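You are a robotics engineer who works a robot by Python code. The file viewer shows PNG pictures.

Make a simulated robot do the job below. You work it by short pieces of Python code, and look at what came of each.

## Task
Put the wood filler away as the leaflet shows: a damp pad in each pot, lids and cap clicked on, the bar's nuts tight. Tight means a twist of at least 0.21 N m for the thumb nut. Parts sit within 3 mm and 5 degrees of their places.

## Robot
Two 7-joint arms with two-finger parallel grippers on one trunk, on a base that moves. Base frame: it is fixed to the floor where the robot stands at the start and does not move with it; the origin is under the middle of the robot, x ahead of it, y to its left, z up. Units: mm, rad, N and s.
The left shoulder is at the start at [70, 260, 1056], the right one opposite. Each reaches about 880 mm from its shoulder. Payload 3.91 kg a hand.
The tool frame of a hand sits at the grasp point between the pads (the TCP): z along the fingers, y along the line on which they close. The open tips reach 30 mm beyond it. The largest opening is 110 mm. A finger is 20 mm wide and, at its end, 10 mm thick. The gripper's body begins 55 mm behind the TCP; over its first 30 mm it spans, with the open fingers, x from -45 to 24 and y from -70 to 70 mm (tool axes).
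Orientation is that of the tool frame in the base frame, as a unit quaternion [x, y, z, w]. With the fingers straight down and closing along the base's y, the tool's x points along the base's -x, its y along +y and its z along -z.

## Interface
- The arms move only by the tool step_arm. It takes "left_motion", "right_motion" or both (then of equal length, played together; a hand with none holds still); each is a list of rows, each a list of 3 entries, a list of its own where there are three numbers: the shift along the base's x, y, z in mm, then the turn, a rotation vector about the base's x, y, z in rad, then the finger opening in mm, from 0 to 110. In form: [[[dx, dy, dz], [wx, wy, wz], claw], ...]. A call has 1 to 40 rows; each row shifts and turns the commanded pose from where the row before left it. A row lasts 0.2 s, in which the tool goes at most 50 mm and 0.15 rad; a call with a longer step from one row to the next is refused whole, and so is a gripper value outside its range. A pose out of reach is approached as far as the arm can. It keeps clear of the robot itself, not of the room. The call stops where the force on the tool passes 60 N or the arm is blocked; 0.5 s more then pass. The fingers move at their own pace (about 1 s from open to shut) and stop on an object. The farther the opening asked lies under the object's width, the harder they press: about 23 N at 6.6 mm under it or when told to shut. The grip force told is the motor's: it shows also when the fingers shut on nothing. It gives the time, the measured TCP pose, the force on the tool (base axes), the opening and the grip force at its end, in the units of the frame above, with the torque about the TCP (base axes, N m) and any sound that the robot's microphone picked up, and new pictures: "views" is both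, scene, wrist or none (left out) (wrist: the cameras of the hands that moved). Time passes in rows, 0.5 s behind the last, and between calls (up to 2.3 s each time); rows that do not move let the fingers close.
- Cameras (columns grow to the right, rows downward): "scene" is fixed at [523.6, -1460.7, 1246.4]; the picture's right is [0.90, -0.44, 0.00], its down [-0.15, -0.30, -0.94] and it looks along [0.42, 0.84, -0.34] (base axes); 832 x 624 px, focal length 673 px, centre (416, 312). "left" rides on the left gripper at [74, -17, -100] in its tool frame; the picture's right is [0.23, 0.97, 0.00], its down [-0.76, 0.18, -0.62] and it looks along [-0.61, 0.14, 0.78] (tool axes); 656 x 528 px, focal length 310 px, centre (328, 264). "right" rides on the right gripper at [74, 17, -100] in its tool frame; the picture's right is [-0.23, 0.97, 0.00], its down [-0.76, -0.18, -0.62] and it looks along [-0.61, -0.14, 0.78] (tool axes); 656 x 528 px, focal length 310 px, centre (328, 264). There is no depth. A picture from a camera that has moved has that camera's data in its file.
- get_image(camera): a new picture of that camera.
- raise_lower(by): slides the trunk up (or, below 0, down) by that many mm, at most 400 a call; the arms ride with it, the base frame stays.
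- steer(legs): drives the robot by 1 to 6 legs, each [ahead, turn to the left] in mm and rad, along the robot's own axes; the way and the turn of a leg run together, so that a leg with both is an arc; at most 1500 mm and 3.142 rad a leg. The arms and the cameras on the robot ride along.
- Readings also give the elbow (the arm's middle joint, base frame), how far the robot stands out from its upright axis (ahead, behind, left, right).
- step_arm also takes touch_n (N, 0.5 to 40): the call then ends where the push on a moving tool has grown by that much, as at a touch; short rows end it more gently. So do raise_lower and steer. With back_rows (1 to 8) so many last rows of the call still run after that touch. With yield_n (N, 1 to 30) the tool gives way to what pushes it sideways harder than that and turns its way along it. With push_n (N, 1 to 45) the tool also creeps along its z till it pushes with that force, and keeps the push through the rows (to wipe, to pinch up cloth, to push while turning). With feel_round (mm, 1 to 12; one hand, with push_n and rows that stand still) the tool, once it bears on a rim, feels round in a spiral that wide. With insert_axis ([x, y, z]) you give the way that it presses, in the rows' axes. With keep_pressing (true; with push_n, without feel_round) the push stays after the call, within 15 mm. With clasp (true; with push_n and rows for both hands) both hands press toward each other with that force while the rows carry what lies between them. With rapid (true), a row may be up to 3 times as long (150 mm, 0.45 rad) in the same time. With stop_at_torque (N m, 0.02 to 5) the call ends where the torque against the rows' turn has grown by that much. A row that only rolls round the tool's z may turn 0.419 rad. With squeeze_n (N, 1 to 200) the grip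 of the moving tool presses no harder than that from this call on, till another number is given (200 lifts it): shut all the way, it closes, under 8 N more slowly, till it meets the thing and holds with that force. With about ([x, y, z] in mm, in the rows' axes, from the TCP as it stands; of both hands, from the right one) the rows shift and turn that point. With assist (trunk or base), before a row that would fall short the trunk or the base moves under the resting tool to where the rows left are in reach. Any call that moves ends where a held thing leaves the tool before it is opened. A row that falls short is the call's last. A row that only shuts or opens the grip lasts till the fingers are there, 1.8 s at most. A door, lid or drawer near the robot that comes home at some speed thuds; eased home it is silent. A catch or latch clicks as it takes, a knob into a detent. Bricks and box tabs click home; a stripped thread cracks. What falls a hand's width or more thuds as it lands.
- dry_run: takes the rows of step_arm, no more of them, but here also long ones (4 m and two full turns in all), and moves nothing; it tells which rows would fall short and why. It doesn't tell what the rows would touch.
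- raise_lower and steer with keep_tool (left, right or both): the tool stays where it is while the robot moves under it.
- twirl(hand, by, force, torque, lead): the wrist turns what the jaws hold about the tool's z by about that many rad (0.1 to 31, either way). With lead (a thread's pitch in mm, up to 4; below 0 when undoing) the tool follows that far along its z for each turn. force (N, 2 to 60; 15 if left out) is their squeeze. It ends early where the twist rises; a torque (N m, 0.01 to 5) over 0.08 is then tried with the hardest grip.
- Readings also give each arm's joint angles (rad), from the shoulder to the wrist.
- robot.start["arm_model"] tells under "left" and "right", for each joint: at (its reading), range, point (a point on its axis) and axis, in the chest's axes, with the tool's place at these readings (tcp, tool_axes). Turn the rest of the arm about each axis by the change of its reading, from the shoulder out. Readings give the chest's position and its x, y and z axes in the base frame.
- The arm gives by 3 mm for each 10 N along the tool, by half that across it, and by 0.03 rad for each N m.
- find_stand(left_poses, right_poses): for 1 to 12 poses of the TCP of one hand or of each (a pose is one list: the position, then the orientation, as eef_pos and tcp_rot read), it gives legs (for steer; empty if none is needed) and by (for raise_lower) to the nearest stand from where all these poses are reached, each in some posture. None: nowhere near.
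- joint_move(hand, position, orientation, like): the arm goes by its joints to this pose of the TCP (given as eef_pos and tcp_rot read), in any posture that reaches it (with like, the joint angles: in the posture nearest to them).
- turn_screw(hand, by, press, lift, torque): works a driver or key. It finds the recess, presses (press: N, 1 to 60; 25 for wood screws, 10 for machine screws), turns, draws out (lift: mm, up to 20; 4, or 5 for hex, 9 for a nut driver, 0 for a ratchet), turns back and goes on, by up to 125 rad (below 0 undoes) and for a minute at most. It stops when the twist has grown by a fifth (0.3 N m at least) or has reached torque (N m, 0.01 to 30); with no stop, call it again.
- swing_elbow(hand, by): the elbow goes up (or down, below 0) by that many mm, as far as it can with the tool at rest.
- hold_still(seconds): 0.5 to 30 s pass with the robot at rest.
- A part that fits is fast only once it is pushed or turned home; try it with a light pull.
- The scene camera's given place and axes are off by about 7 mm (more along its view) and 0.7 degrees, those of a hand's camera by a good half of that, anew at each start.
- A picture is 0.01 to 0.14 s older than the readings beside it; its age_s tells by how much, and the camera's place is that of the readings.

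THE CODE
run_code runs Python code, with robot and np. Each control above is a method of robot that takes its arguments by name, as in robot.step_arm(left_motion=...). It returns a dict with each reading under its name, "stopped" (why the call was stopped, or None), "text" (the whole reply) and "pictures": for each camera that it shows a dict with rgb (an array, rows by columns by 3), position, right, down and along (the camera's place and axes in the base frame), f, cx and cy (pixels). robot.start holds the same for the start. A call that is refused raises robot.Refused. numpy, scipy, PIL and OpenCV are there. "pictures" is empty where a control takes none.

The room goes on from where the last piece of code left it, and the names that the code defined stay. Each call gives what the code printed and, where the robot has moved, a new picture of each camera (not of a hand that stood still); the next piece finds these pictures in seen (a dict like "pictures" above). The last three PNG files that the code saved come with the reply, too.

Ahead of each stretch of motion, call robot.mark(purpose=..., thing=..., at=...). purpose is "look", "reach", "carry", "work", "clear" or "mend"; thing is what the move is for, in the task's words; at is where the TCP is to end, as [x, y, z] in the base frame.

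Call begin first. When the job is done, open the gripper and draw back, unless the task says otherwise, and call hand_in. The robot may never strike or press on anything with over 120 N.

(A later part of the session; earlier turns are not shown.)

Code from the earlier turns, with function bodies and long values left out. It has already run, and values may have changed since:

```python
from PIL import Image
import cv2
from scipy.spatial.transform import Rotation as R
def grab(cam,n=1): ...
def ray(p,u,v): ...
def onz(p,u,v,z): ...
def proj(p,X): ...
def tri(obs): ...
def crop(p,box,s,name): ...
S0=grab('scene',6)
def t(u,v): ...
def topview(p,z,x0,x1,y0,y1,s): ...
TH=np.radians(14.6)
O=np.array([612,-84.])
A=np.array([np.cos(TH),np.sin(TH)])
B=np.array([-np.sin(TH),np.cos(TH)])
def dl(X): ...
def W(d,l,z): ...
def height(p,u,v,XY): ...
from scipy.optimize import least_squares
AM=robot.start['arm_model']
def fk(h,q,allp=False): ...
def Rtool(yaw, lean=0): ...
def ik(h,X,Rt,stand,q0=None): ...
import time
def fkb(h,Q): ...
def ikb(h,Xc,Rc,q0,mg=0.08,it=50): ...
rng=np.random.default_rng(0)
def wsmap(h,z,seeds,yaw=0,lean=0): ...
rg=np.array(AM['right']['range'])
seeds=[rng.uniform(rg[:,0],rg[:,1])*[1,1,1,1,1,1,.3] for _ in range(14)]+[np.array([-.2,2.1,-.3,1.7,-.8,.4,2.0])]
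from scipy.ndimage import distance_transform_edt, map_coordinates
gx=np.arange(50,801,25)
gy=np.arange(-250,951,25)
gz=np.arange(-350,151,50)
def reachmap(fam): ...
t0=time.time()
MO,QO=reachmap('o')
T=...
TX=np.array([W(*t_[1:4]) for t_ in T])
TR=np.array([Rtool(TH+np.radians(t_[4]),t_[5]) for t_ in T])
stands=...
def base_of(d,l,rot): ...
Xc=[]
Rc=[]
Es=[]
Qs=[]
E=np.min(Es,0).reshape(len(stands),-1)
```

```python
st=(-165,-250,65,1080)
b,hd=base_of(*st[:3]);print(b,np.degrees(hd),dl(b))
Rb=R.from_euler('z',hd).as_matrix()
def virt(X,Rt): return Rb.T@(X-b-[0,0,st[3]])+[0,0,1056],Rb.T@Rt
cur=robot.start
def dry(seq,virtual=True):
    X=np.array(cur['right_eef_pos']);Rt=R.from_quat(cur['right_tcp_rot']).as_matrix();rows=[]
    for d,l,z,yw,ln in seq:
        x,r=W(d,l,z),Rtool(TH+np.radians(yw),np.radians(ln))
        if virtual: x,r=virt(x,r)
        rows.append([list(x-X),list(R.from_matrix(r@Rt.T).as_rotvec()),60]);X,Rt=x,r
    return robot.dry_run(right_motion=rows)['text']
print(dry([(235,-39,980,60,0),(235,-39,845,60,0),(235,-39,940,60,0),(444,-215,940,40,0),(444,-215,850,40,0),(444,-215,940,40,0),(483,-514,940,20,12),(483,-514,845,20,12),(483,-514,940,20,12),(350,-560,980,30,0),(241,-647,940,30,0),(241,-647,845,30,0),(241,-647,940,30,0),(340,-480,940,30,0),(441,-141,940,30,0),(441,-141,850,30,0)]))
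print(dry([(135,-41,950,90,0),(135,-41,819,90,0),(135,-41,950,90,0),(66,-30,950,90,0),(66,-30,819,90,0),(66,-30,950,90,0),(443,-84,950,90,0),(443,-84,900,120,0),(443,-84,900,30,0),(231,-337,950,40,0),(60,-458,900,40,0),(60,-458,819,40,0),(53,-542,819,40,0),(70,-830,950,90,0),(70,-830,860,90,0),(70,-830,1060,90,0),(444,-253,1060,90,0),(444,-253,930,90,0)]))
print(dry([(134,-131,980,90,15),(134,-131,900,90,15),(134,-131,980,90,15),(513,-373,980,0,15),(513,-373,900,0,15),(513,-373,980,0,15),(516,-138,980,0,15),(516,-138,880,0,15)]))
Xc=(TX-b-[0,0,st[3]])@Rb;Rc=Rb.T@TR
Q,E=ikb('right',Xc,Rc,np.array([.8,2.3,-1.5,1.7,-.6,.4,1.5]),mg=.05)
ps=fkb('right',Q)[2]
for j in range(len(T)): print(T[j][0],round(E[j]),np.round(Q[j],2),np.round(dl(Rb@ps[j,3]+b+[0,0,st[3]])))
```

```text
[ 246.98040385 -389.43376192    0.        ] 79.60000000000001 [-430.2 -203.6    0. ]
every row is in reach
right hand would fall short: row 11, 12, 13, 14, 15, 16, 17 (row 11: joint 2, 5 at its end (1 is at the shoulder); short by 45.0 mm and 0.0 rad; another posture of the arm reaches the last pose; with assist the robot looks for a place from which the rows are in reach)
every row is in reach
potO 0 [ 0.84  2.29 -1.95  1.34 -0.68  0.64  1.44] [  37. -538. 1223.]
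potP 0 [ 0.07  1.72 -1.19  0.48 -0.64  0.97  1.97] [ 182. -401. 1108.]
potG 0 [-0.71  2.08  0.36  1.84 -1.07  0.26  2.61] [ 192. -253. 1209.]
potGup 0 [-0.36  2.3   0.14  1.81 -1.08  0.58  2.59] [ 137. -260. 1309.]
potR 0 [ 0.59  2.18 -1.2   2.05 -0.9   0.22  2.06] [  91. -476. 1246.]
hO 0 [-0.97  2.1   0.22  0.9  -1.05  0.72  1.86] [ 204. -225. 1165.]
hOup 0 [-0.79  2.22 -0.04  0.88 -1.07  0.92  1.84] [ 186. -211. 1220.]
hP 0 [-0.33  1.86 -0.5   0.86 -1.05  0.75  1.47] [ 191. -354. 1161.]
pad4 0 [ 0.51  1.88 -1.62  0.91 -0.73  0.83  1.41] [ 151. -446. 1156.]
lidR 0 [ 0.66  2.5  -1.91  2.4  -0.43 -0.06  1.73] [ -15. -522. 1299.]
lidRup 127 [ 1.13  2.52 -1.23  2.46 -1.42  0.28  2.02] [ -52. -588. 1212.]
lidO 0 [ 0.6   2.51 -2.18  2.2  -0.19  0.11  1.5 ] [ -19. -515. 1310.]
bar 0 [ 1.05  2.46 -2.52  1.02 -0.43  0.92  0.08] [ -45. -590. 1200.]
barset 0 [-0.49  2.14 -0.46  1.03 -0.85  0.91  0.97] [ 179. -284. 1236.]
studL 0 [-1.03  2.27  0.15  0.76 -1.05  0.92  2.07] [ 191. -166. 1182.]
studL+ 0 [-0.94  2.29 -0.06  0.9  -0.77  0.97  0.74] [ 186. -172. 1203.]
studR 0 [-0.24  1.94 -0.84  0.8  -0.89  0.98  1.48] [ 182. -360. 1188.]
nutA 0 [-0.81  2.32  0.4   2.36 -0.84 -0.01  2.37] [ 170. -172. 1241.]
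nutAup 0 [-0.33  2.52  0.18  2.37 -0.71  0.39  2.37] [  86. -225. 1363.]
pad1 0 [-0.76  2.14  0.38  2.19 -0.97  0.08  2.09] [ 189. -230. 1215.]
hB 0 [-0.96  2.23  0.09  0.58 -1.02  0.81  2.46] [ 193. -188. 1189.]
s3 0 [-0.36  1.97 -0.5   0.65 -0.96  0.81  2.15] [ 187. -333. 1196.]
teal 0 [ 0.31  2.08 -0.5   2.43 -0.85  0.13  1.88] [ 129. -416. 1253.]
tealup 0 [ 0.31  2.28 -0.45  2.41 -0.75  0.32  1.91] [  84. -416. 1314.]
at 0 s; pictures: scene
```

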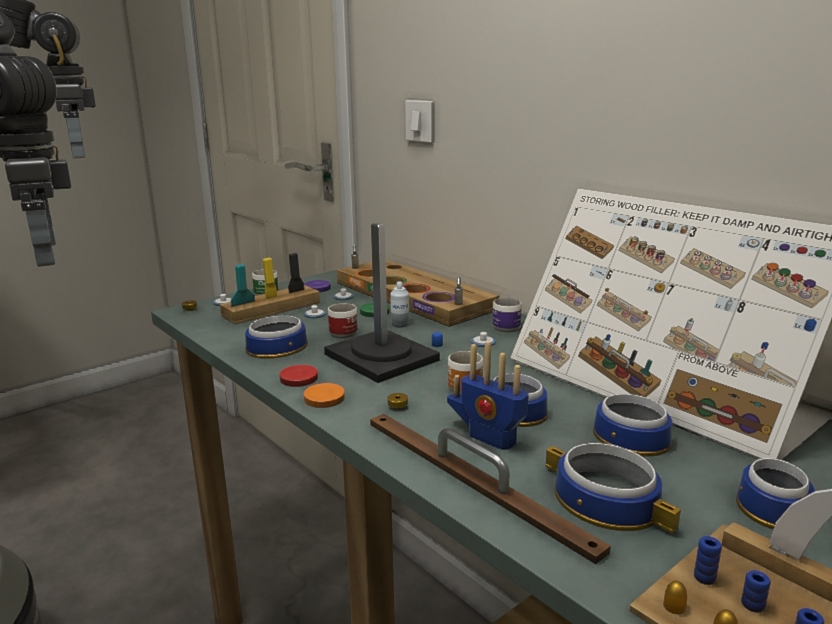

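```python
seqs={'far':[(235,-39,980,60,0),(235,-39,845,60,0),(235,-39,940,60,0),(444,-215,940,40,0),(444,-215,850,40,0),(444,-215,940,40,0),(483,-514,940,20,15),(483,-514,845,20,15),(483,-514,940,20,15),(350,-560,980,30,0),(241,-647,940,30,0),(241,-647,845,30,0),(241,-647,940,30,0),(340,-480,940,30,0),(441,-141,940,30,0),(441,-141,850,30,0)],
'left':[(135,-41,950,90,0),(135,-41,819,90,0),(135,-41,950,90,0),(66,-30,950,90,0),(66,-30,819,90,0),(66,-30,950,90,0),(443,-84,950,90,0),(443,-84,900,120,0),(443,-84,900,30,0)],
'lids':[(235,-139,980,60,0),(444,-292,930,40,0),(231,-337,930,40,0),(60,-458,880,40,0),(60,-458,819,40,0),(60,-458,880,40,0),(200,-337,920,40,0),(53,-542,880,40,0),(53,-542,819,40,0),(70,-830,950,90,0),(70,-830,860,90,0),(70,-830,1060,90,0),(444,-253,1060,90,0),(444,-253,930,90,0)],
'spr':[(235,-139,980,60,0),(134,-131,980,90,15),(134,-131,900,90,15),(134,-131,980,90,15),(513,-373,980,0,15),(513,-373,900,0,15),(513,-373,980,0,15),(516,-138,980,0,15),(516,-138,880,0,15)]}
for st in [(-165,-240,65,1130),(-165,-240,75,1100),(-160,-225,70,1120),(-175,-240,70,1100),(-155,-220,80,1110)]:
    b,hd=base_of(*st[:3]);Rb=R.from_euler('z',hd).as_matrix();print(st)
    for k,s in seqs.items(): print('  ',k,dry(s)[:150])
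```

```text
(-165, -240, 65, 1130)
   far every row is in reach
   left every row is in reach
   lids every row is in reach
   spr every row is in reach
(-165, -240, 75, 1100)
   far every row is in reach
   left every row is in reach
   lids right hand would fall short: row 4, 5, 6, 7, 8, 9, 10, 11, 12, 13 (row 4: joint 2, 5 at its end (1 is at the shoulder); short by 105.0 mm and 0.0 rad;
   spr every row is in reach
(-160, -225, 70, 1120)
   far every row is in reach
   left every row is in reach
   lids right hand would fall short: row 10, 12, 13 (row 10: joint 2, 3 at its end (1 is at the shoulder); short by 136.0 mm and 0.367 rad; another posture of
   spr every row is in reach
(-175, -240, 70, 1100)
   far every row is in reach
   left every row is in reach
   lids right hand would fall short: row 4, 5, 6, 7, 8, 9, 10, 11, 12, 13 (row 4: joint 2, 5 at its end (1 is at the shoulder); short by 64.0 mm and 0.0 rad; 
   spr every row is in reach
(-155, -220, 80, 1110)
   far every row is in reach
   left every row is in reach
   lids right hand would fall short: row 4, 5, 6, 7, 8, 9, 10, 11, 12, 13 (row 4: joint 2, 5 at its end (1 is at the shoulder); short by 160.0 mm and 0.0 rad;
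   spr every row is in reach
at 0 s; pictures: scene
```

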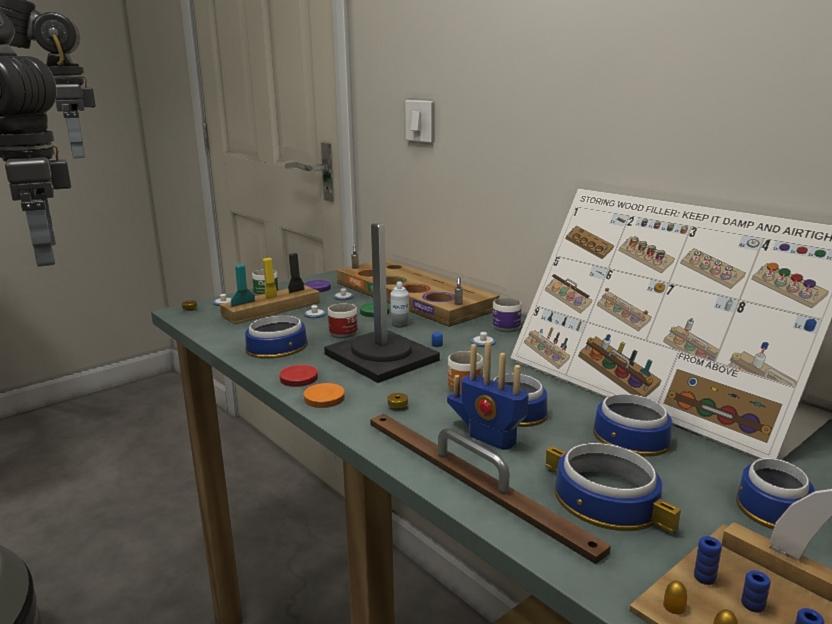

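```python
st=(-165,-240,65,1130);b,hd=base_of(*st[:3]);print(b,hd)
robot.mark(purpose='reach',thing='stand at the table for the wood filler pots',at=[float(v) for v in b+R.from_euler('z',hd).apply([464,-432,1122])])
r=robot.raise_lower(by=74)
r=robot.steer(legs=[[0,1.2]]);cur=r
print(r['text'])
Image.fromarray(grab('left')['rgb']).save('a.png')
```

```text
[ 244.45971027 -379.75667022    0.        ] 1.3892820845874865
t: 5.0
left_eef_pos: [153.2, 504.3, 1206.3]
left_tcp_rot: [-0.563, 0.826, 0.001, 0.0]
left_wrist_force: [-0.4, -0.4, 0.0]
left_moment: [0.01, 0.0, 0.01]
left_grip_width: 110.1
left_finger_force: 0.1
left_joint angles: [2.674, -0.154, -2.562, 1.36, -0.476, 1.279, -3.012]
left_elbow: [-75.7, 310.0, 1445.3]
right_eef_pos: [572.0, 270.0, 1120.3]
right_tcp_rot: [-0.561, 0.828, 0.0, -0.001]
right_wrist_force: [-0.2, -0.6, -0.5]
right_moment: [0.01, 0.02, 0.01]
right_grip_width: 109.8
right_finger_force: 0.0
right_joint angles: [-0.365, 2.524, 0.368, 1.78, -1.136, 0.798, 2.334]
right_elbow: [512.8, 23.7, 1409.7]
trunk travel left (down, up): [-638.0, 302.0]
robot x, y, heading: [0.7, 2.9, 1.194]
stands out: [571.0, 284.0, 324.0, 552.0]
chest position: [0.8, 1.1, 1127.3]
chest axes: [[0.37, 0.929, 0.0], [-0.929, 0.37, 0.0007], [0.0007, -0.0003, 1.0]]
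at 5 s; pictures: scene, right, left, a.png
```

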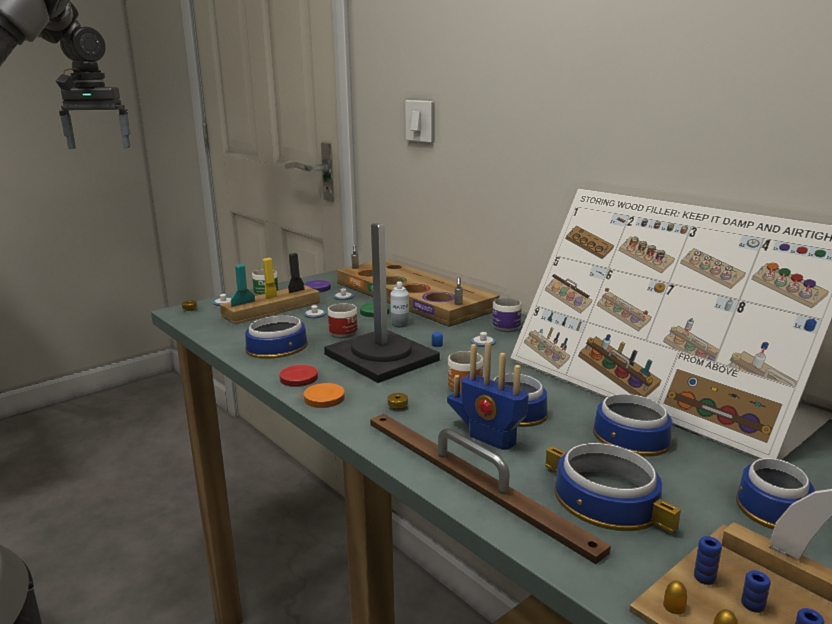

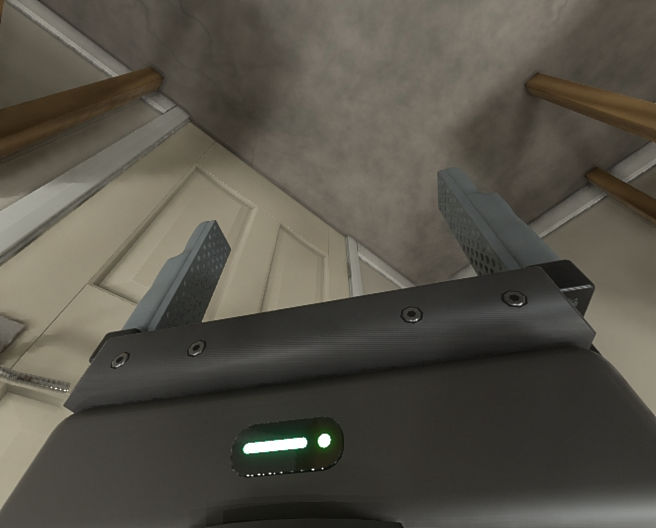

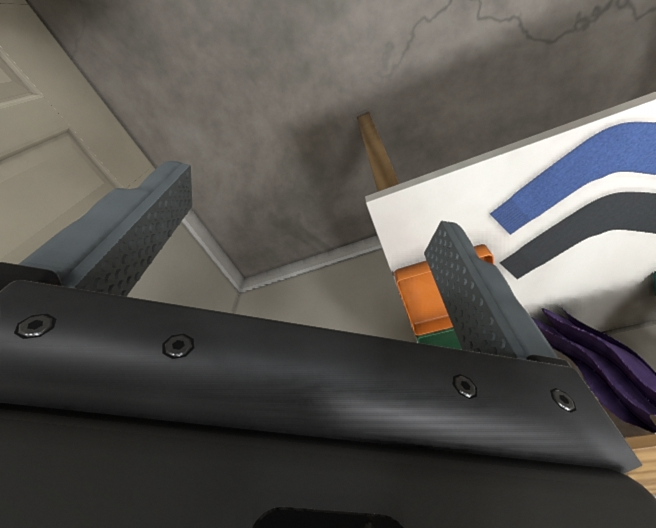

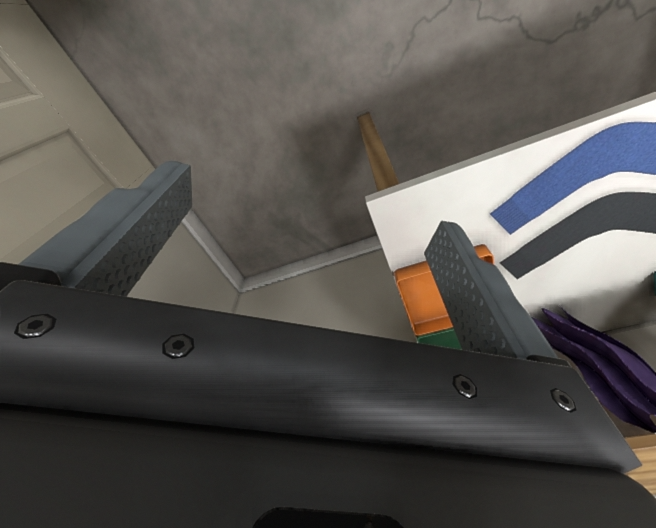

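```python
L1=seen['left']
f_=onz(L1,364,117,0);print('foot',f_)
for z in (700,800,900): print(z,onz(L1,367,200,z),onz(L1,656,98,z),onz(L1,545,310,z+50))
```

```text
foot [ 46.81950261 751.16466868   0.        ]
700 [104.72024527 744.55436071 700.        ] [-409.40538632  623.60624144  700.        ] [-326.6051567 1100.1426105  750.       ]
800 [111.07948419 692.55397057 800.        ] [-318.08074802  591.59397216  800.        ] [-241.97082834  979.39993161  850.        ]
900 [117.43872312 640.55358044 900.        ] [-226.75610973  559.58170287  900.        ] [-157.33649999  858.65725272  950.        ]
at 5 s; pictures: none, as the robot has not moved
```

```python
x0,y0,h0=0.8,1.1,1.192
dirn=np.arctan2(-(b[1]-y0),-(b[0]-x0));dist=np.hypot(b[0]-x0,b[1]-y0)
r=robot.steer(legs=[[0,dirn-h0],[-dist,0],[0,hd-dirn]]);cur=r
print(r['text'])
Rc_=np.array(r['chest axes']).T
print('shoulder',dl(np.array(r['chest position'])+Rc_@[70,-260,0]),'tcp',dl(r['right_eef_pos']))
```

```text
t: 12.3
left_eef_pos: [299.0, 141.2, 1205.6]
left_tcp_rot: [-0.638, 0.77, 0.0, 0.0]
left_wrist_force: [-0.7, 0.3, 0.6]
left_moment: [0.01, 0.0, 0.03]
left_grip_width: 110.1
left_finger_force: 0.0
left_joint angles: [2.676, -0.154, -2.562, 1.358, -0.475, 1.279, -3.012]
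left_elbow: [109.2, -94.6, 1446.8]
right_eef_pos: [754.3, -11.8, 1121.1]
right_tcp_rot: [-0.635, 0.773, 0.0, 0.0]
right_wrist_force: [-0.1, 0.2, -0.7]
right_moment: [0.0, -0.01, -0.01]
right_grip_width: 109.8
right_finger_force: 0.1
right_joint angles: [-0.365, 2.525, 0.368, 1.778, -1.136, 0.799, 2.332]
right_elbow: [747.1, -265.1, 1408.8]
trunk travel left (down, up): [-638.0, 302.0]
robot x, y, heading: [237.9, -382.9, 1.381]
stands out: [571.0, 284.0, 325.0, 550.0]
chest position: [242.9, -383.5, 1128.9]
chest axes: [[0.1917, 0.9815, -0.0005], [-0.9815, 0.1917, -0.0004], [-0.0003, 0.0006, 1.0]]
shoulder [-168.  -246.2 1129. ] tcp [ 155.9   34.  1121.1]
at 12 s; pictures: scene, right, left
```

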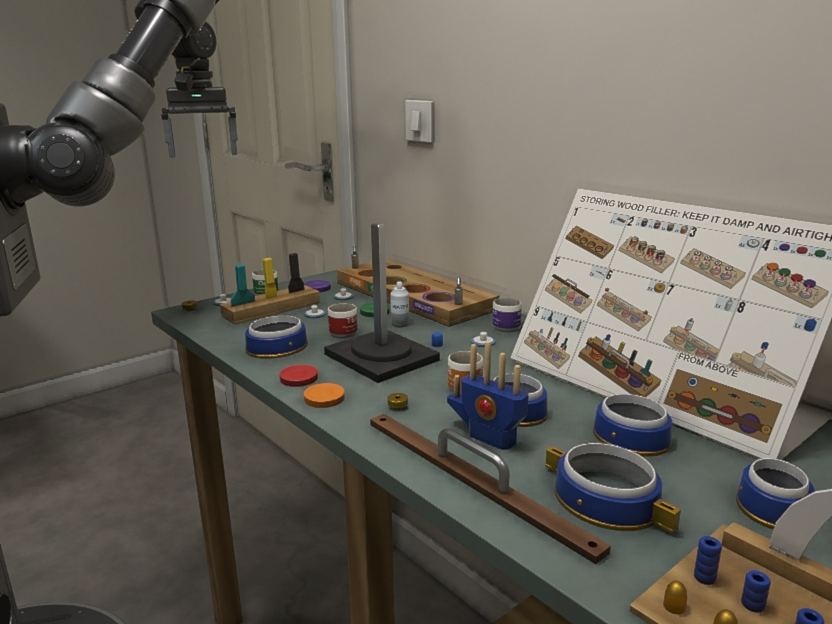

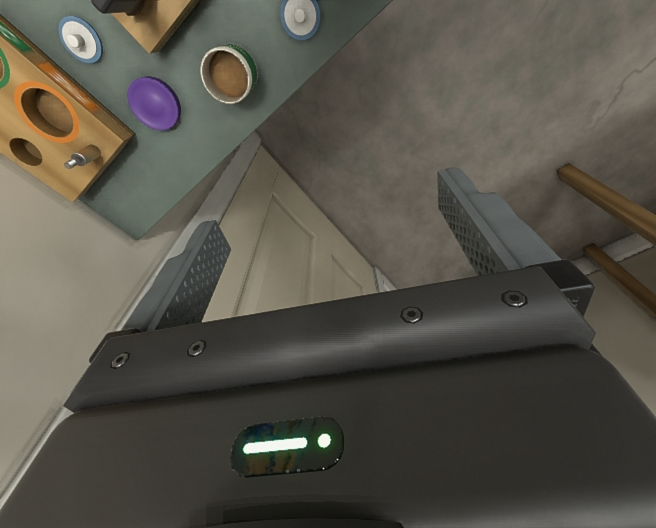

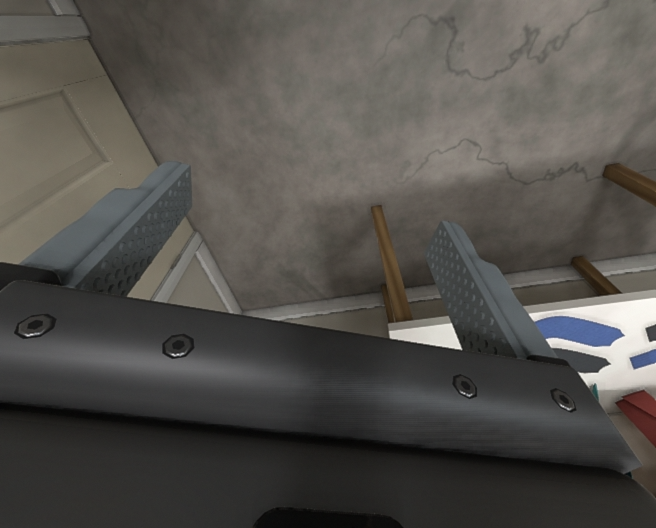

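```python
PIC={}
def tool(r): return np.array(r['right_eef_pos'],float),R.from_quat(r['right_tcp_rot']).as_matrix()
def snap(name,n=3):
    acc=[]
    for i in range(n):
        r=robot.get_image(camera='right');p=r['pictures']['right'];acc.append(p['rgb'].astype(np.float32))
    p=dict(p);p['avg']=np.mean(acc,0);p['rgb']=np.clip(p['avg']+.5,0,255).astype(np.uint8)
    p['r']={k:v for k,v in cur.items() if k!='pictures'};p['keys']=list(r.keys())
    PIC[name]=p;return p
p=snap('a0');print(p['keys'])
X,Rt=tool(cur)
Cm=np.array([p['right'],p['down'],p['along']]).T
print(Rt.T@(p['position']-X),'\n',Rt.T@Cm)
X0,Rt0=tool(robot.start);p0=robot.start['pictures']['right']
print(Rt0.T@(p0['position']-X0),'\n',Rt0.T@np.array([p0['right'],p0['down'],p0['along']]).T)
for q in [(10,55,30),(-10,55,30),(10,-55,30),(-10,-55,30),(10,65,30),(10,-65,30),(0,0,0),(0,0,30)]: print(q,proj(p,X+Rt@np.array(q)))
def cropg(p,box,s,name,pts=(),step=10):
    im=np.array(Image.fromarray(p['rgb']).crop(box).resize(((box[2]-box[0])*s,(box[3]-box[1])*s),Image.BICUBIC))
    for u in range(-(-box[0]//step)*step,box[2],step):
        x=(u-box[0])*s;cv2.line(im,(x,0),(x,8),(255,255,0),1);cv2.putText(im,str(u),(x+2,18),0,.35,(255,255,0),1)
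    for v in range(-(-box[1]//step)*step,box[3],step):
        y=(v-box[1])*s;cv2.line(im,(0,y),(8,y),(255,255,0),1);cv2.putText(im,str(v),(10,y+4),0,.35,(255,255,0),1)
    for q in pts:
        if np.all(np.abs(q)<5000): cv2.circle(im,(int((q[0]-box[0])*s),int((q[1]-box[1])*s)),1,(255,0,255),-1)
    Image.fromarray(im).save(name)
cropg(p,(420,155,540,285),8,'a.png');cropg(p,(130,205,250,335),8,'b.png');cropg(p,(0,0,340,250),4,'c.png',step=20)
```

```text
['stopped', 'text', 'taken', 'pictures']
[  70.86408048   16.04656029 -101.1       ] 
 [[-2.27223958e-01 -7.62028270e-01 -6.06384586e-01]
 [ 9.73951212e-01 -1.77830468e-01 -1.41355772e-01]
 [-2.00000000e-04 -6.22600000e-01  7.82500000e-01]]
[  74.3   18.1 -100.2] 
 [[-2.280e-01 -7.622e-01 -6.059e-01]
 [ 9.737e-01 -1.788e-01 -1.415e-01]
 [-5.000e-04 -6.222e-01  7.828e-01]]
(10, 55, 30) [447.83026859 166.33870588]
(-10, 55, 30) [447.53520708 206.81084331]
(10, -55, 30) [213.05589843 217.08538021]
(-10, -55, 30) [230.40156752 249.85789399]
(10, 65, 30) [471.90424354 161.13509628]
(10, -65, 30) [194.11117603 221.18029763]
(0, 0, 0) [329.13098006 248.80100341]
(0, 0, 30) [328.93878271 212.00756342]
at 12 s; pictures: a.png, b.png, c.png
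```

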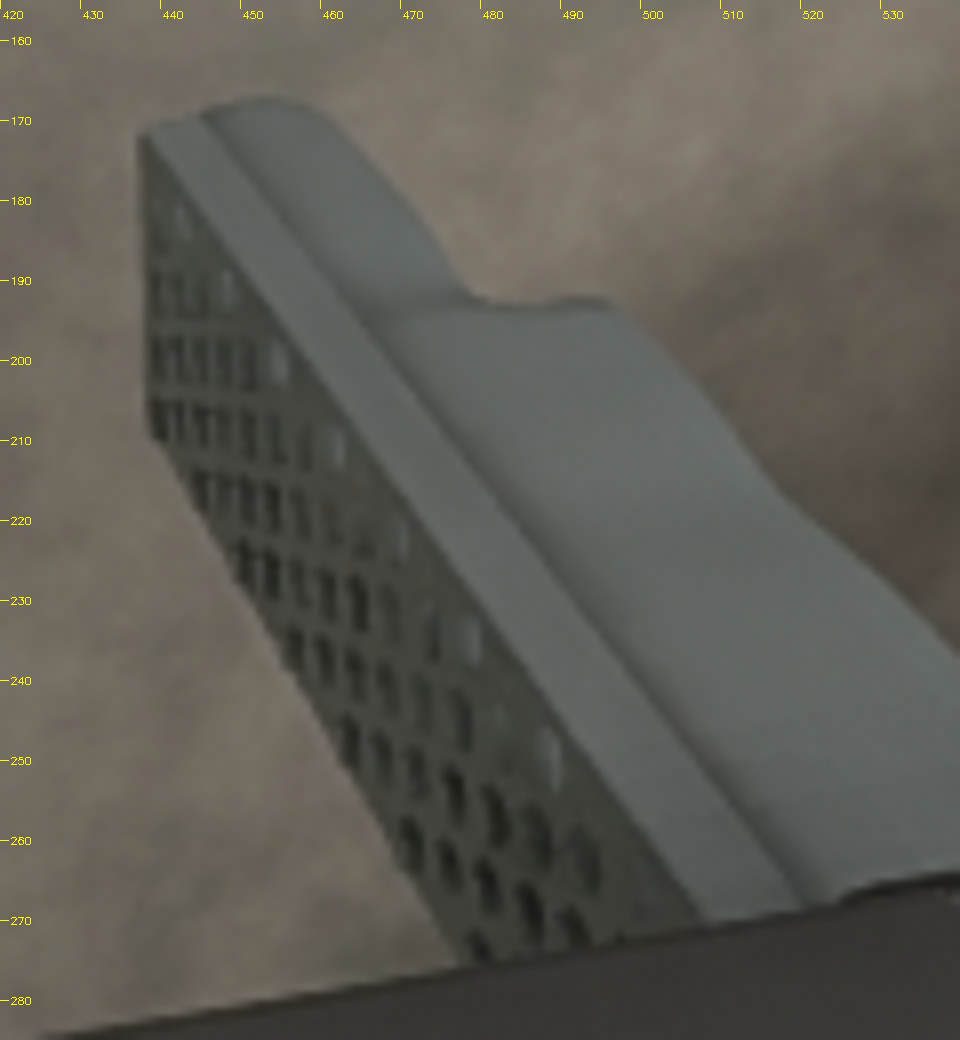

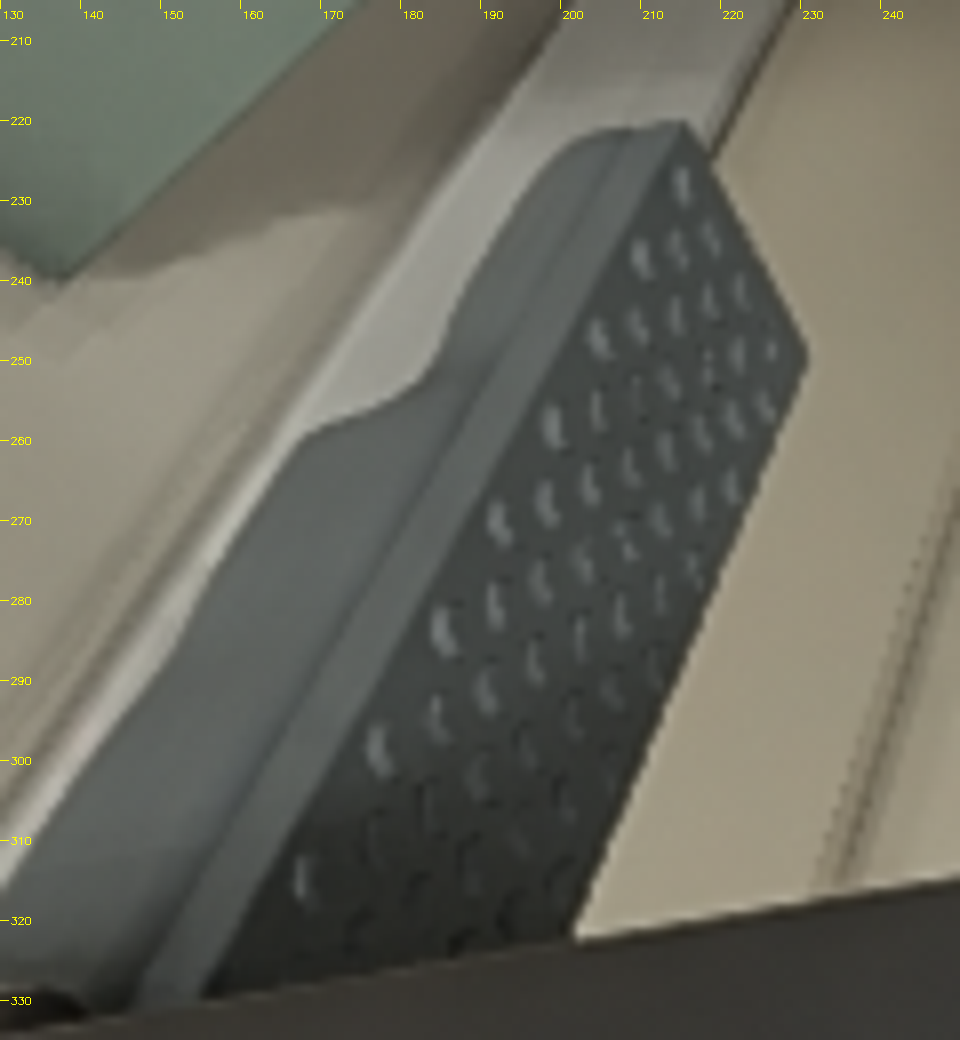

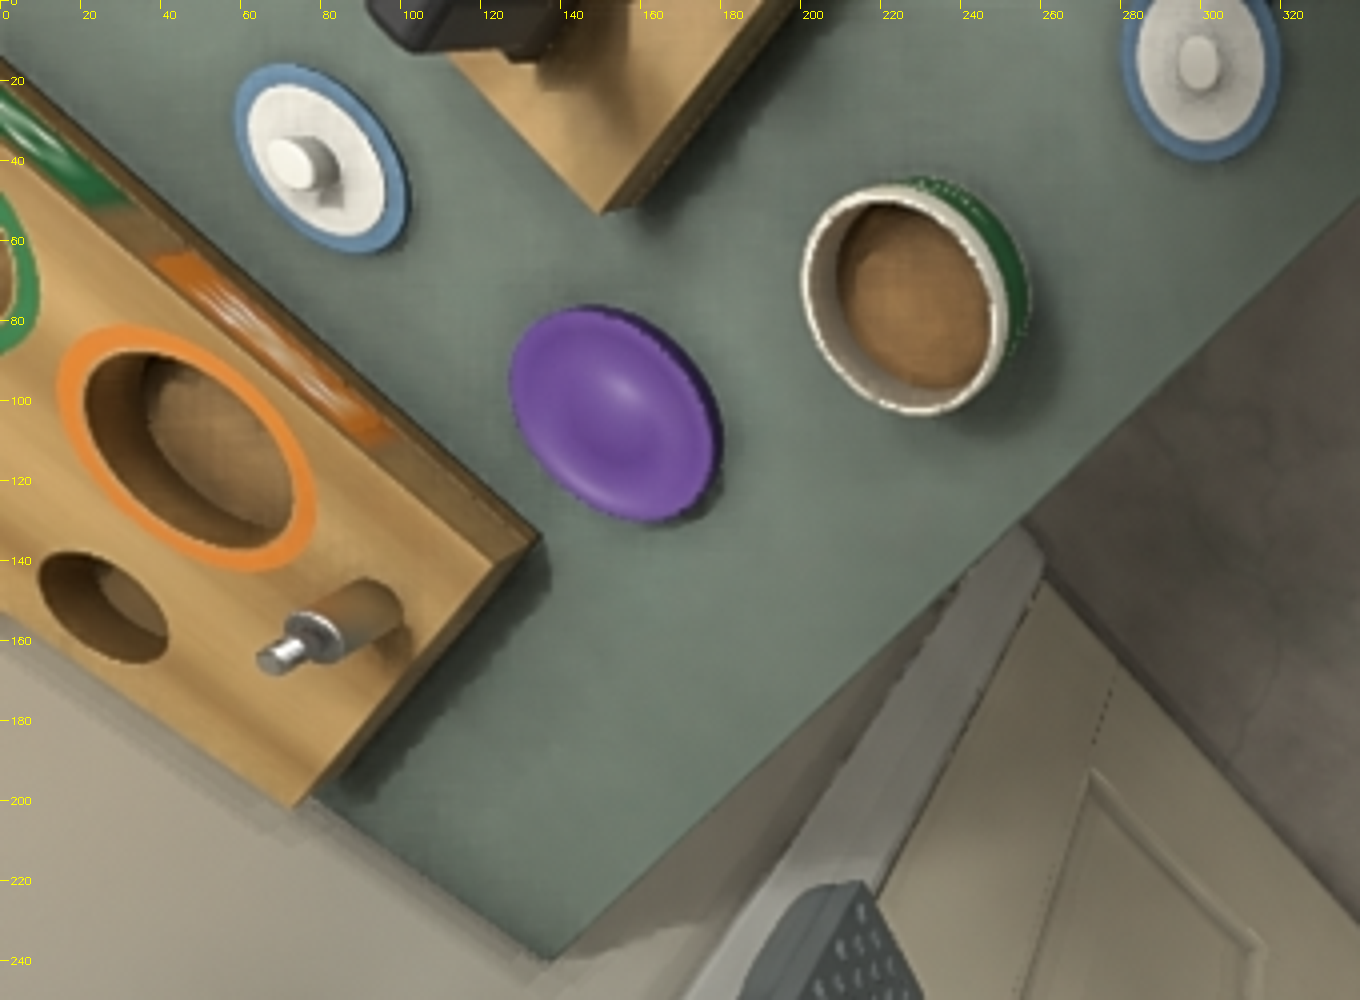

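```python
r=robot.get_image(camera='right');print(r['text'],r['taken']);print({k:v for k,v in r['pictures']['right'].items() if k!='rgb'})
print({k:v for k,v in seen['right'].items() if k!='rgb'})
print({k:v for k,v in cur['pictures']['scene'].items() if k!='rgb'})
r=robot.hold_still(seconds=0.5);cur=r;print(r['text'])
r=robot.get_image(camera='right');print({k:v for k,v in r['pictures']['right'].items() if k!='rgb'})
p=r['pictures']['right'];X,Rt=tool(cur);print(Rt.T@(p['position']-X))
```

```text
taken 
{'position': array([ 724.8,  -78.2, 1222.2]), 'right': array([-9.113e-01,  4.120e-01,  2.000e-04]), 'down': array([0.3224, 0.713 , 0.6226]), 'along': array([ 0.2564,  0.5674, -0.7825]), 'f': 310.3, 'cx': 328.0, 'cy': 264.0, 'age_s': 0.047}
{'position': array([ 724.8,  -78.2, 1222.2]), 'right': array([-9.113e-01,  4.120e-01,  2.000e-04]), 'down': array([0.3224, 0.713 , 0.6226]), 'along': array([ 0.2564,  0.5674, -0.7825]), 'f': 310.3, 'cx': 328.0, 'cy': 264.0, 'age_s': 0.047}
{'position': array([  523.6, -1460.7,  1246.4]), 'right': array([ 0.8966, -0.4429,  0.    ]), 'down': array([-0.1497, -0.3031, -0.9411]), 'along': array([ 0.4168,  0.8438, -0.338 ]), 'f': 673.2, 'cx': 416.0, 'cy': 312.0, 'age_s': 0.049}
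t: 12.8
left_eef_pos: [299.1, 140.9, 1205.6]
left_tcp_rot: [-0.638, 0.77, 0.0, 0.0]
left_wrist_force: [0.7, 0.2, -0.3]
left_mean force: [-0.31, 0.23, 0.05]
left_moment: [0.01, 0.0, 0.0]
left_grip_width: 110.1
left_finger_force: 0.1
left_joint angles: [2.674, -0.154, -2.562, 1.358, -0.475, 1.279, -3.011]
left_elbow: [109.2, -94.6, 1446.8]
right_eef_pos: [754.4, -11.9, 1121.1]
right_tcp_rot: [-0.635, 0.773, 0.0, 0.0]
right_wrist_force: [-0.1, -0.2, 0.2]
right_mean force: [-0.24, -0.31, -0.27]
right_moment: [0.0, 0.01, 0.04]
right_grip_width: 109.8
right_finger_force: 0.1
right_joint angles: [-0.365, 2.525, 0.368, 1.778, -1.136, 0.799, 2.332]
right_elbow: [743.5, -271.1, 1411.2]
trunk travel left (down, up): [-638.0, 302.0]
robot x, y, heading: [237.9, -382.9, 1.381]
stands out: [571.0, 284.0, 325.0, 551.0]
chest position: [243.2, -383.8, 1128.9]
chest axes: [[0.1909, 0.9816, -0.0003], [-0.9816, 0.1909, -0.0001], [0.0, 0.0003, 1.0]]
{'position': array([ 725. ,  -78.3, 1222.2]), 'right': array([-9.114e-01,  4.116e-01,  3.000e-04]), 'down': array([0.3222, 0.7131, 0.6226]), 'along': array([ 0.2561,  0.5676, -0.7825]), 'f': 310.3, 'cx': 328.0, 'cy': 264.0, 'age_s': 0.025}
[  70.84466472   15.94846326 -101.1       ]
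at 13 s; pictures: scene
```

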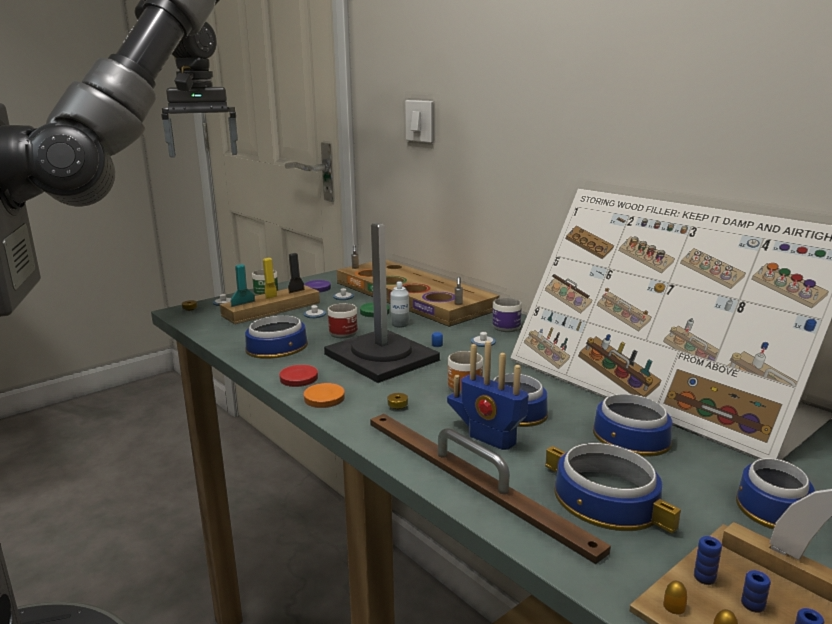

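```python
def fkbase(r,h='right'):
    x,rr=fk(h,r[h+'_joint angles']);C=np.array(r['chest axes']).T
    return np.array(r['chest position'])+C@x,C@rr
print(fkbase(cur)[0],cur['right_eef_pos'],fkbase(cur,'left')[0],cur['left_eef_pos'])
pl=robot.get_image(camera='left')['pictures']['left'];Rl=R.from_quat(cur['left_tcp_rot']).as_matrix();print(Rl.T@(pl['position']-np.array(cur['left_eef_pos'])))
CM0=np.array([[-.2277,-.7621,-.6061],[.9737,-.1782,-.1417],[0,-.6224,.7827]]);u_,_,v_=np.linalg.svd(CM0);CM0=u_@v_
CP0=np.array([74,17.3,-100.])
def camT(c): return CP0+c[:3],R.from_rotvec(c[3:6]).as_matrix()@CM0
def projT(c,Q):
    cp,cm=camT(c);d=(np.atleast_2d(Q)-cp)@cm
    return np.c_[328+310.3*d[:,0]/d[:,2],264+310.3*d[:,1]/d[:,2]]
corn=[((10,55,30),(437.3,171.8)),((-10,55,30),(438.2,209.5)),((10,-55,30),(215.4,220.0)),((-10,-55,30),(231.2,250.0))]
lines=[((10,55),(508,270)),((-10,55),(477.5,275.5)),((10,-55),(155.3,329.5)),((-10,-55),(201.8,322.3))]
def fres(c,g=None):
    w,hw,zt=(10,55,30) if g is None else g
    res=[]
    for Q,uv in corn: res+=list(projT(c,np.array([np.sign(Q[0])*w,np.sign(Q[1])*hw,zt]))[0]-uv)
    for (x,y),uv in lines:
        a,b_=projT(c,np.array([[np.sign(x)*w,np.sign(y)*hw,30],[np.sign(x)*w,np.sign(y)*hw,-30.]]));n=np.array([b_[1]-a[1],a[0]-b_[0]]);n/=np.linalg.norm(n)
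        res.append((np.array(uv)-a)@n)
    return np.array(res)
print(np.round(fres(np.zeros(6)),1))
s=least_squares(lambda c:np.r_[fres(c)/.4,c[:3]/3,c[3:]/.006],np.zeros(6));print(s.x,np.round(fres(s.x),2))
s=least_squares(lambda c:np.r_[fres(c,c[6:])/.4,c[:3]/3,c[3:6]/.006,(c[6:]-[10,55,30])/[.5,.3,1]],np.r_[np.zeros(6),10,55,30]);print(s.x,np.round(fres(s.x,s.x[6:]),2))
```

```text
[ 755.12821261  -10.90517022 1123.39934438] [754.4, -11.9, 1121.1] [ 299.70447017  140.58167919 1206.66670299] [299.1, 140.9, 1205.6]
[  73.30551791  -18.1411423  -100.1       ]
[ 8.4  3.   7.4  4.8 -2.3  4.4 -0.9  6.4 -7.1 -4.   0.4 -1.5]
[ 1.39867367e+00  8.59046504e-01 -6.83998998e+00 -3.86380791e-03
 -2.81099127e-03 -1.48324468e-03] [ 0.39 -0.32 -0.06 -0.02 -0.33 -0.51  0.32  0.63 -0.36  0.97  0.36 -0.69]
[ 8.55104396e-01  8.45544077e-01 -5.99372966e+00 -3.79741538e-03
 -3.60079783e-04 -1.16482587e-03  9.68548131e+00  5.48562095e+01
  3.06659697e+01] [ 0.38  0.21 -0.04 -0.53 -0.05 -0.03  0.1   0.25 -0.15  0.47  0.07 -0.03]
at 13 s; pictures: none, as the robot has not moved
```

```python
from scipy.spatial.transform import Slerp
CAL=np.array([1.0,0.85,-6.4,-.0038,-.0012,-.0013])
def cam(p,c=None):
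    c=CAL if c is None else c
    X,Rt=tool(p['r']);cp,cm=camT(c);M=Rt@cm
    q=dict(p);q.update(position=X+Rt@cp,right=M[:,0],down=M[:,1],along=M[:,2]);return q
def dlx(X): X=np.asarray(X,float); return np.array([(X[:2]-O)@A,(X[:2]-O)@B,X[2]])
def RT(yaw,lean=0): return Rtool(TH+np.radians(yaw),np.radians(lean))
CLAW=110
def mkrows(wps,Rg=None,claw=None,v=40,w=.13,blend=45,rspan=(0,1),cspan=(0,.6),start=None,acc=14):
    X,Rt=tool(cur) if start is None else start
    Pn=[X]+[np.asarray(q,float) for q in wps];pts=[Pn[0]]
    for i in range(1,len(Pn)-1):
        a,b_=Pn[i-1]-Pn[i],Pn[i+1]-Pn[i];la,lb=np.linalg.norm(a),np.linalg.norm(b_)
        k=min(blend,la*.5,lb*.5)
        for t_ in np.linspace(0,1,12): pts.append(Pn[i]+(1-t_)**2*a/la*k+t_**2*b_/lb*k)
    pts.append(Pn[-1]);pts=np.array(pts)
    s=np.r_[0,np.cumsum(np.linalg.norm(np.diff(pts,axis=0),axis=1)+1e-9)];Ls=s[-1]
    Rg=Rt if Rg is None else Rg
    rv=R.from_matrix(Rg@Rt.T).as_rotvec()
    for n in range(1,41):
        k=np.arange(n);ramp=max(1,v/acc);sp=np.minimum(1,np.minimum(k+1,n-k)/ramp)
        f=np.r_[0,np.cumsum(sp)]/sp.sum()
        g=np.clip((f-rspan[0])/(rspan[1]-rspan[0]),0,1)
        if np.diff(f).max()*Ls<=v*sp.max() and np.diff(g).max()*np.linalg.norm(rv)<=w: break
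    Xs=np.stack([np.interp(f*Ls,s,pts[:,j]) for j in range(3)],1)
    cl=CLAW if claw is None else claw
    rows=[[[float(x) for x in Xs[i+1]-Xs[i]],[float(x) for x in rv*(g[i+1]-g[i])],float(cl if f[i+1]>=cspan[0] else CLAW)] for i in range(n)]
    return rows
def status(r=None):
    r=cur if r is None else r
    X,Rt=tool(r);Rl=R.from_euler('z',-TH).as_matrix()@Rt
    yaw=np.degrees(np.arctan2(-Rl[0,1],Rl[1,1]))
    snd=[l for l in r['text'].split('\n') if not l.startswith(('left_','right_','t:','trunk','robot x','stands','chest'))]
    print('t',r['t'],'tcp',dl(X),'yaw %.1f'%yaw,'zax',np.round(Rl[:,2],3),'F',r['right_wrist_force'],r.get('right_mean force',''),'M',r['right_moment'],'w',r['right_grip_width'],'ff',r['right_finger_force'],'q',r['right_joint angles'],'elb',dl(r['right_elbow']),'cz',r['chest position'][2],'STOP' if r['stopped'] else '',r['stopped'] or '',snd or '')
def run(rows,check=True,**kw):
    global cur,CLAW
    if check:
        d=robot.dry_run(right_motion=rows)['text']
        if 'every row is in reach' not in d: raise RuntimeError(d)
    cur=robot.step_arm(right_motion=rows,**kw);CLAW=rows[-1][2];status();return cur
def go(wps,Rg=None,claw=None,step={},**kw): return run(mkrows(wps,Rg,claw,**kw),**step)
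def mark(purpose,thing,at): robot.mark(purpose=purpose,thing=thing,at=[float(round(v,1)) for v in at])
a0=cam(PIC['a0'])
for nm,uv,suv in [('potG',(226,74.5),(264.6,272.5)),('studtip',(69,164.5),(354.3,245)),('lidP',(153,103.5),(318,283.7)),('pad3',(72,41),(343.3,289.2)),('rackFLtop',(123,141.5),(337.4,270.6)),('hB',(26,152),(394.3,266.8))]:
    X,e=tri([(a0,*uv),(S0,*suv)]);print(nm,dl(X),e)
print('corner',dl(onz(a0,137.5,240.5,787)))
mark('reach','green pot',W(235,-39,847))
go([W(235,-39,945)],RT(45),claw=75)
p=snap('g1');Image.fromarray(p['rgb']).resize((1312,1056),Image.BICUBIC).save('a.png')
```

```text
potG [223.3 -56.7 840.4] [array([-2. ,  0.8]), array([-1.1,  0.4])]
studtip [ 422.6 -109.1  877. ] [array([-1.9,  0.8]), array([-0.7,  0.6])]
lidP [329.5 -96.5 802.5] [array([-2.1,  0.8]), array([-1. ,  0.6])]
pad3 [ 337.2 -184.6  810.2] [array([-1.3,  0.4]), array([-0.5,  0.3])]
rackFLtop [386.9 -92.1 821.5] [array([-0.7,  0.3]), array([-0.4,  0.2])]
hB [ 494.  -163.1  825.1] [array([-1.2,  0.5]), array([-0.4,  0.4])]
corner [545.8   3.6 787. ]
t 14.8 tcp [234.7 -39.4 944.5] yaw 45.4 zax [-0.005  0.005 -1.   ] F [0.6, 0.1, 0.5]  M [0.0, -0.02, 0.02] w 75.1 ff 0.1 q [-0.543, 2.152, 0.264, 1.847, -1.087, 0.379, 2.51] elb [ 173.5 -257.  1296.6] cz 1128.0   ["right joints allow a turn about the tool's z of: [0.524, -5.585]"]
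at 15 s; pictures: scene, right, a.png
```

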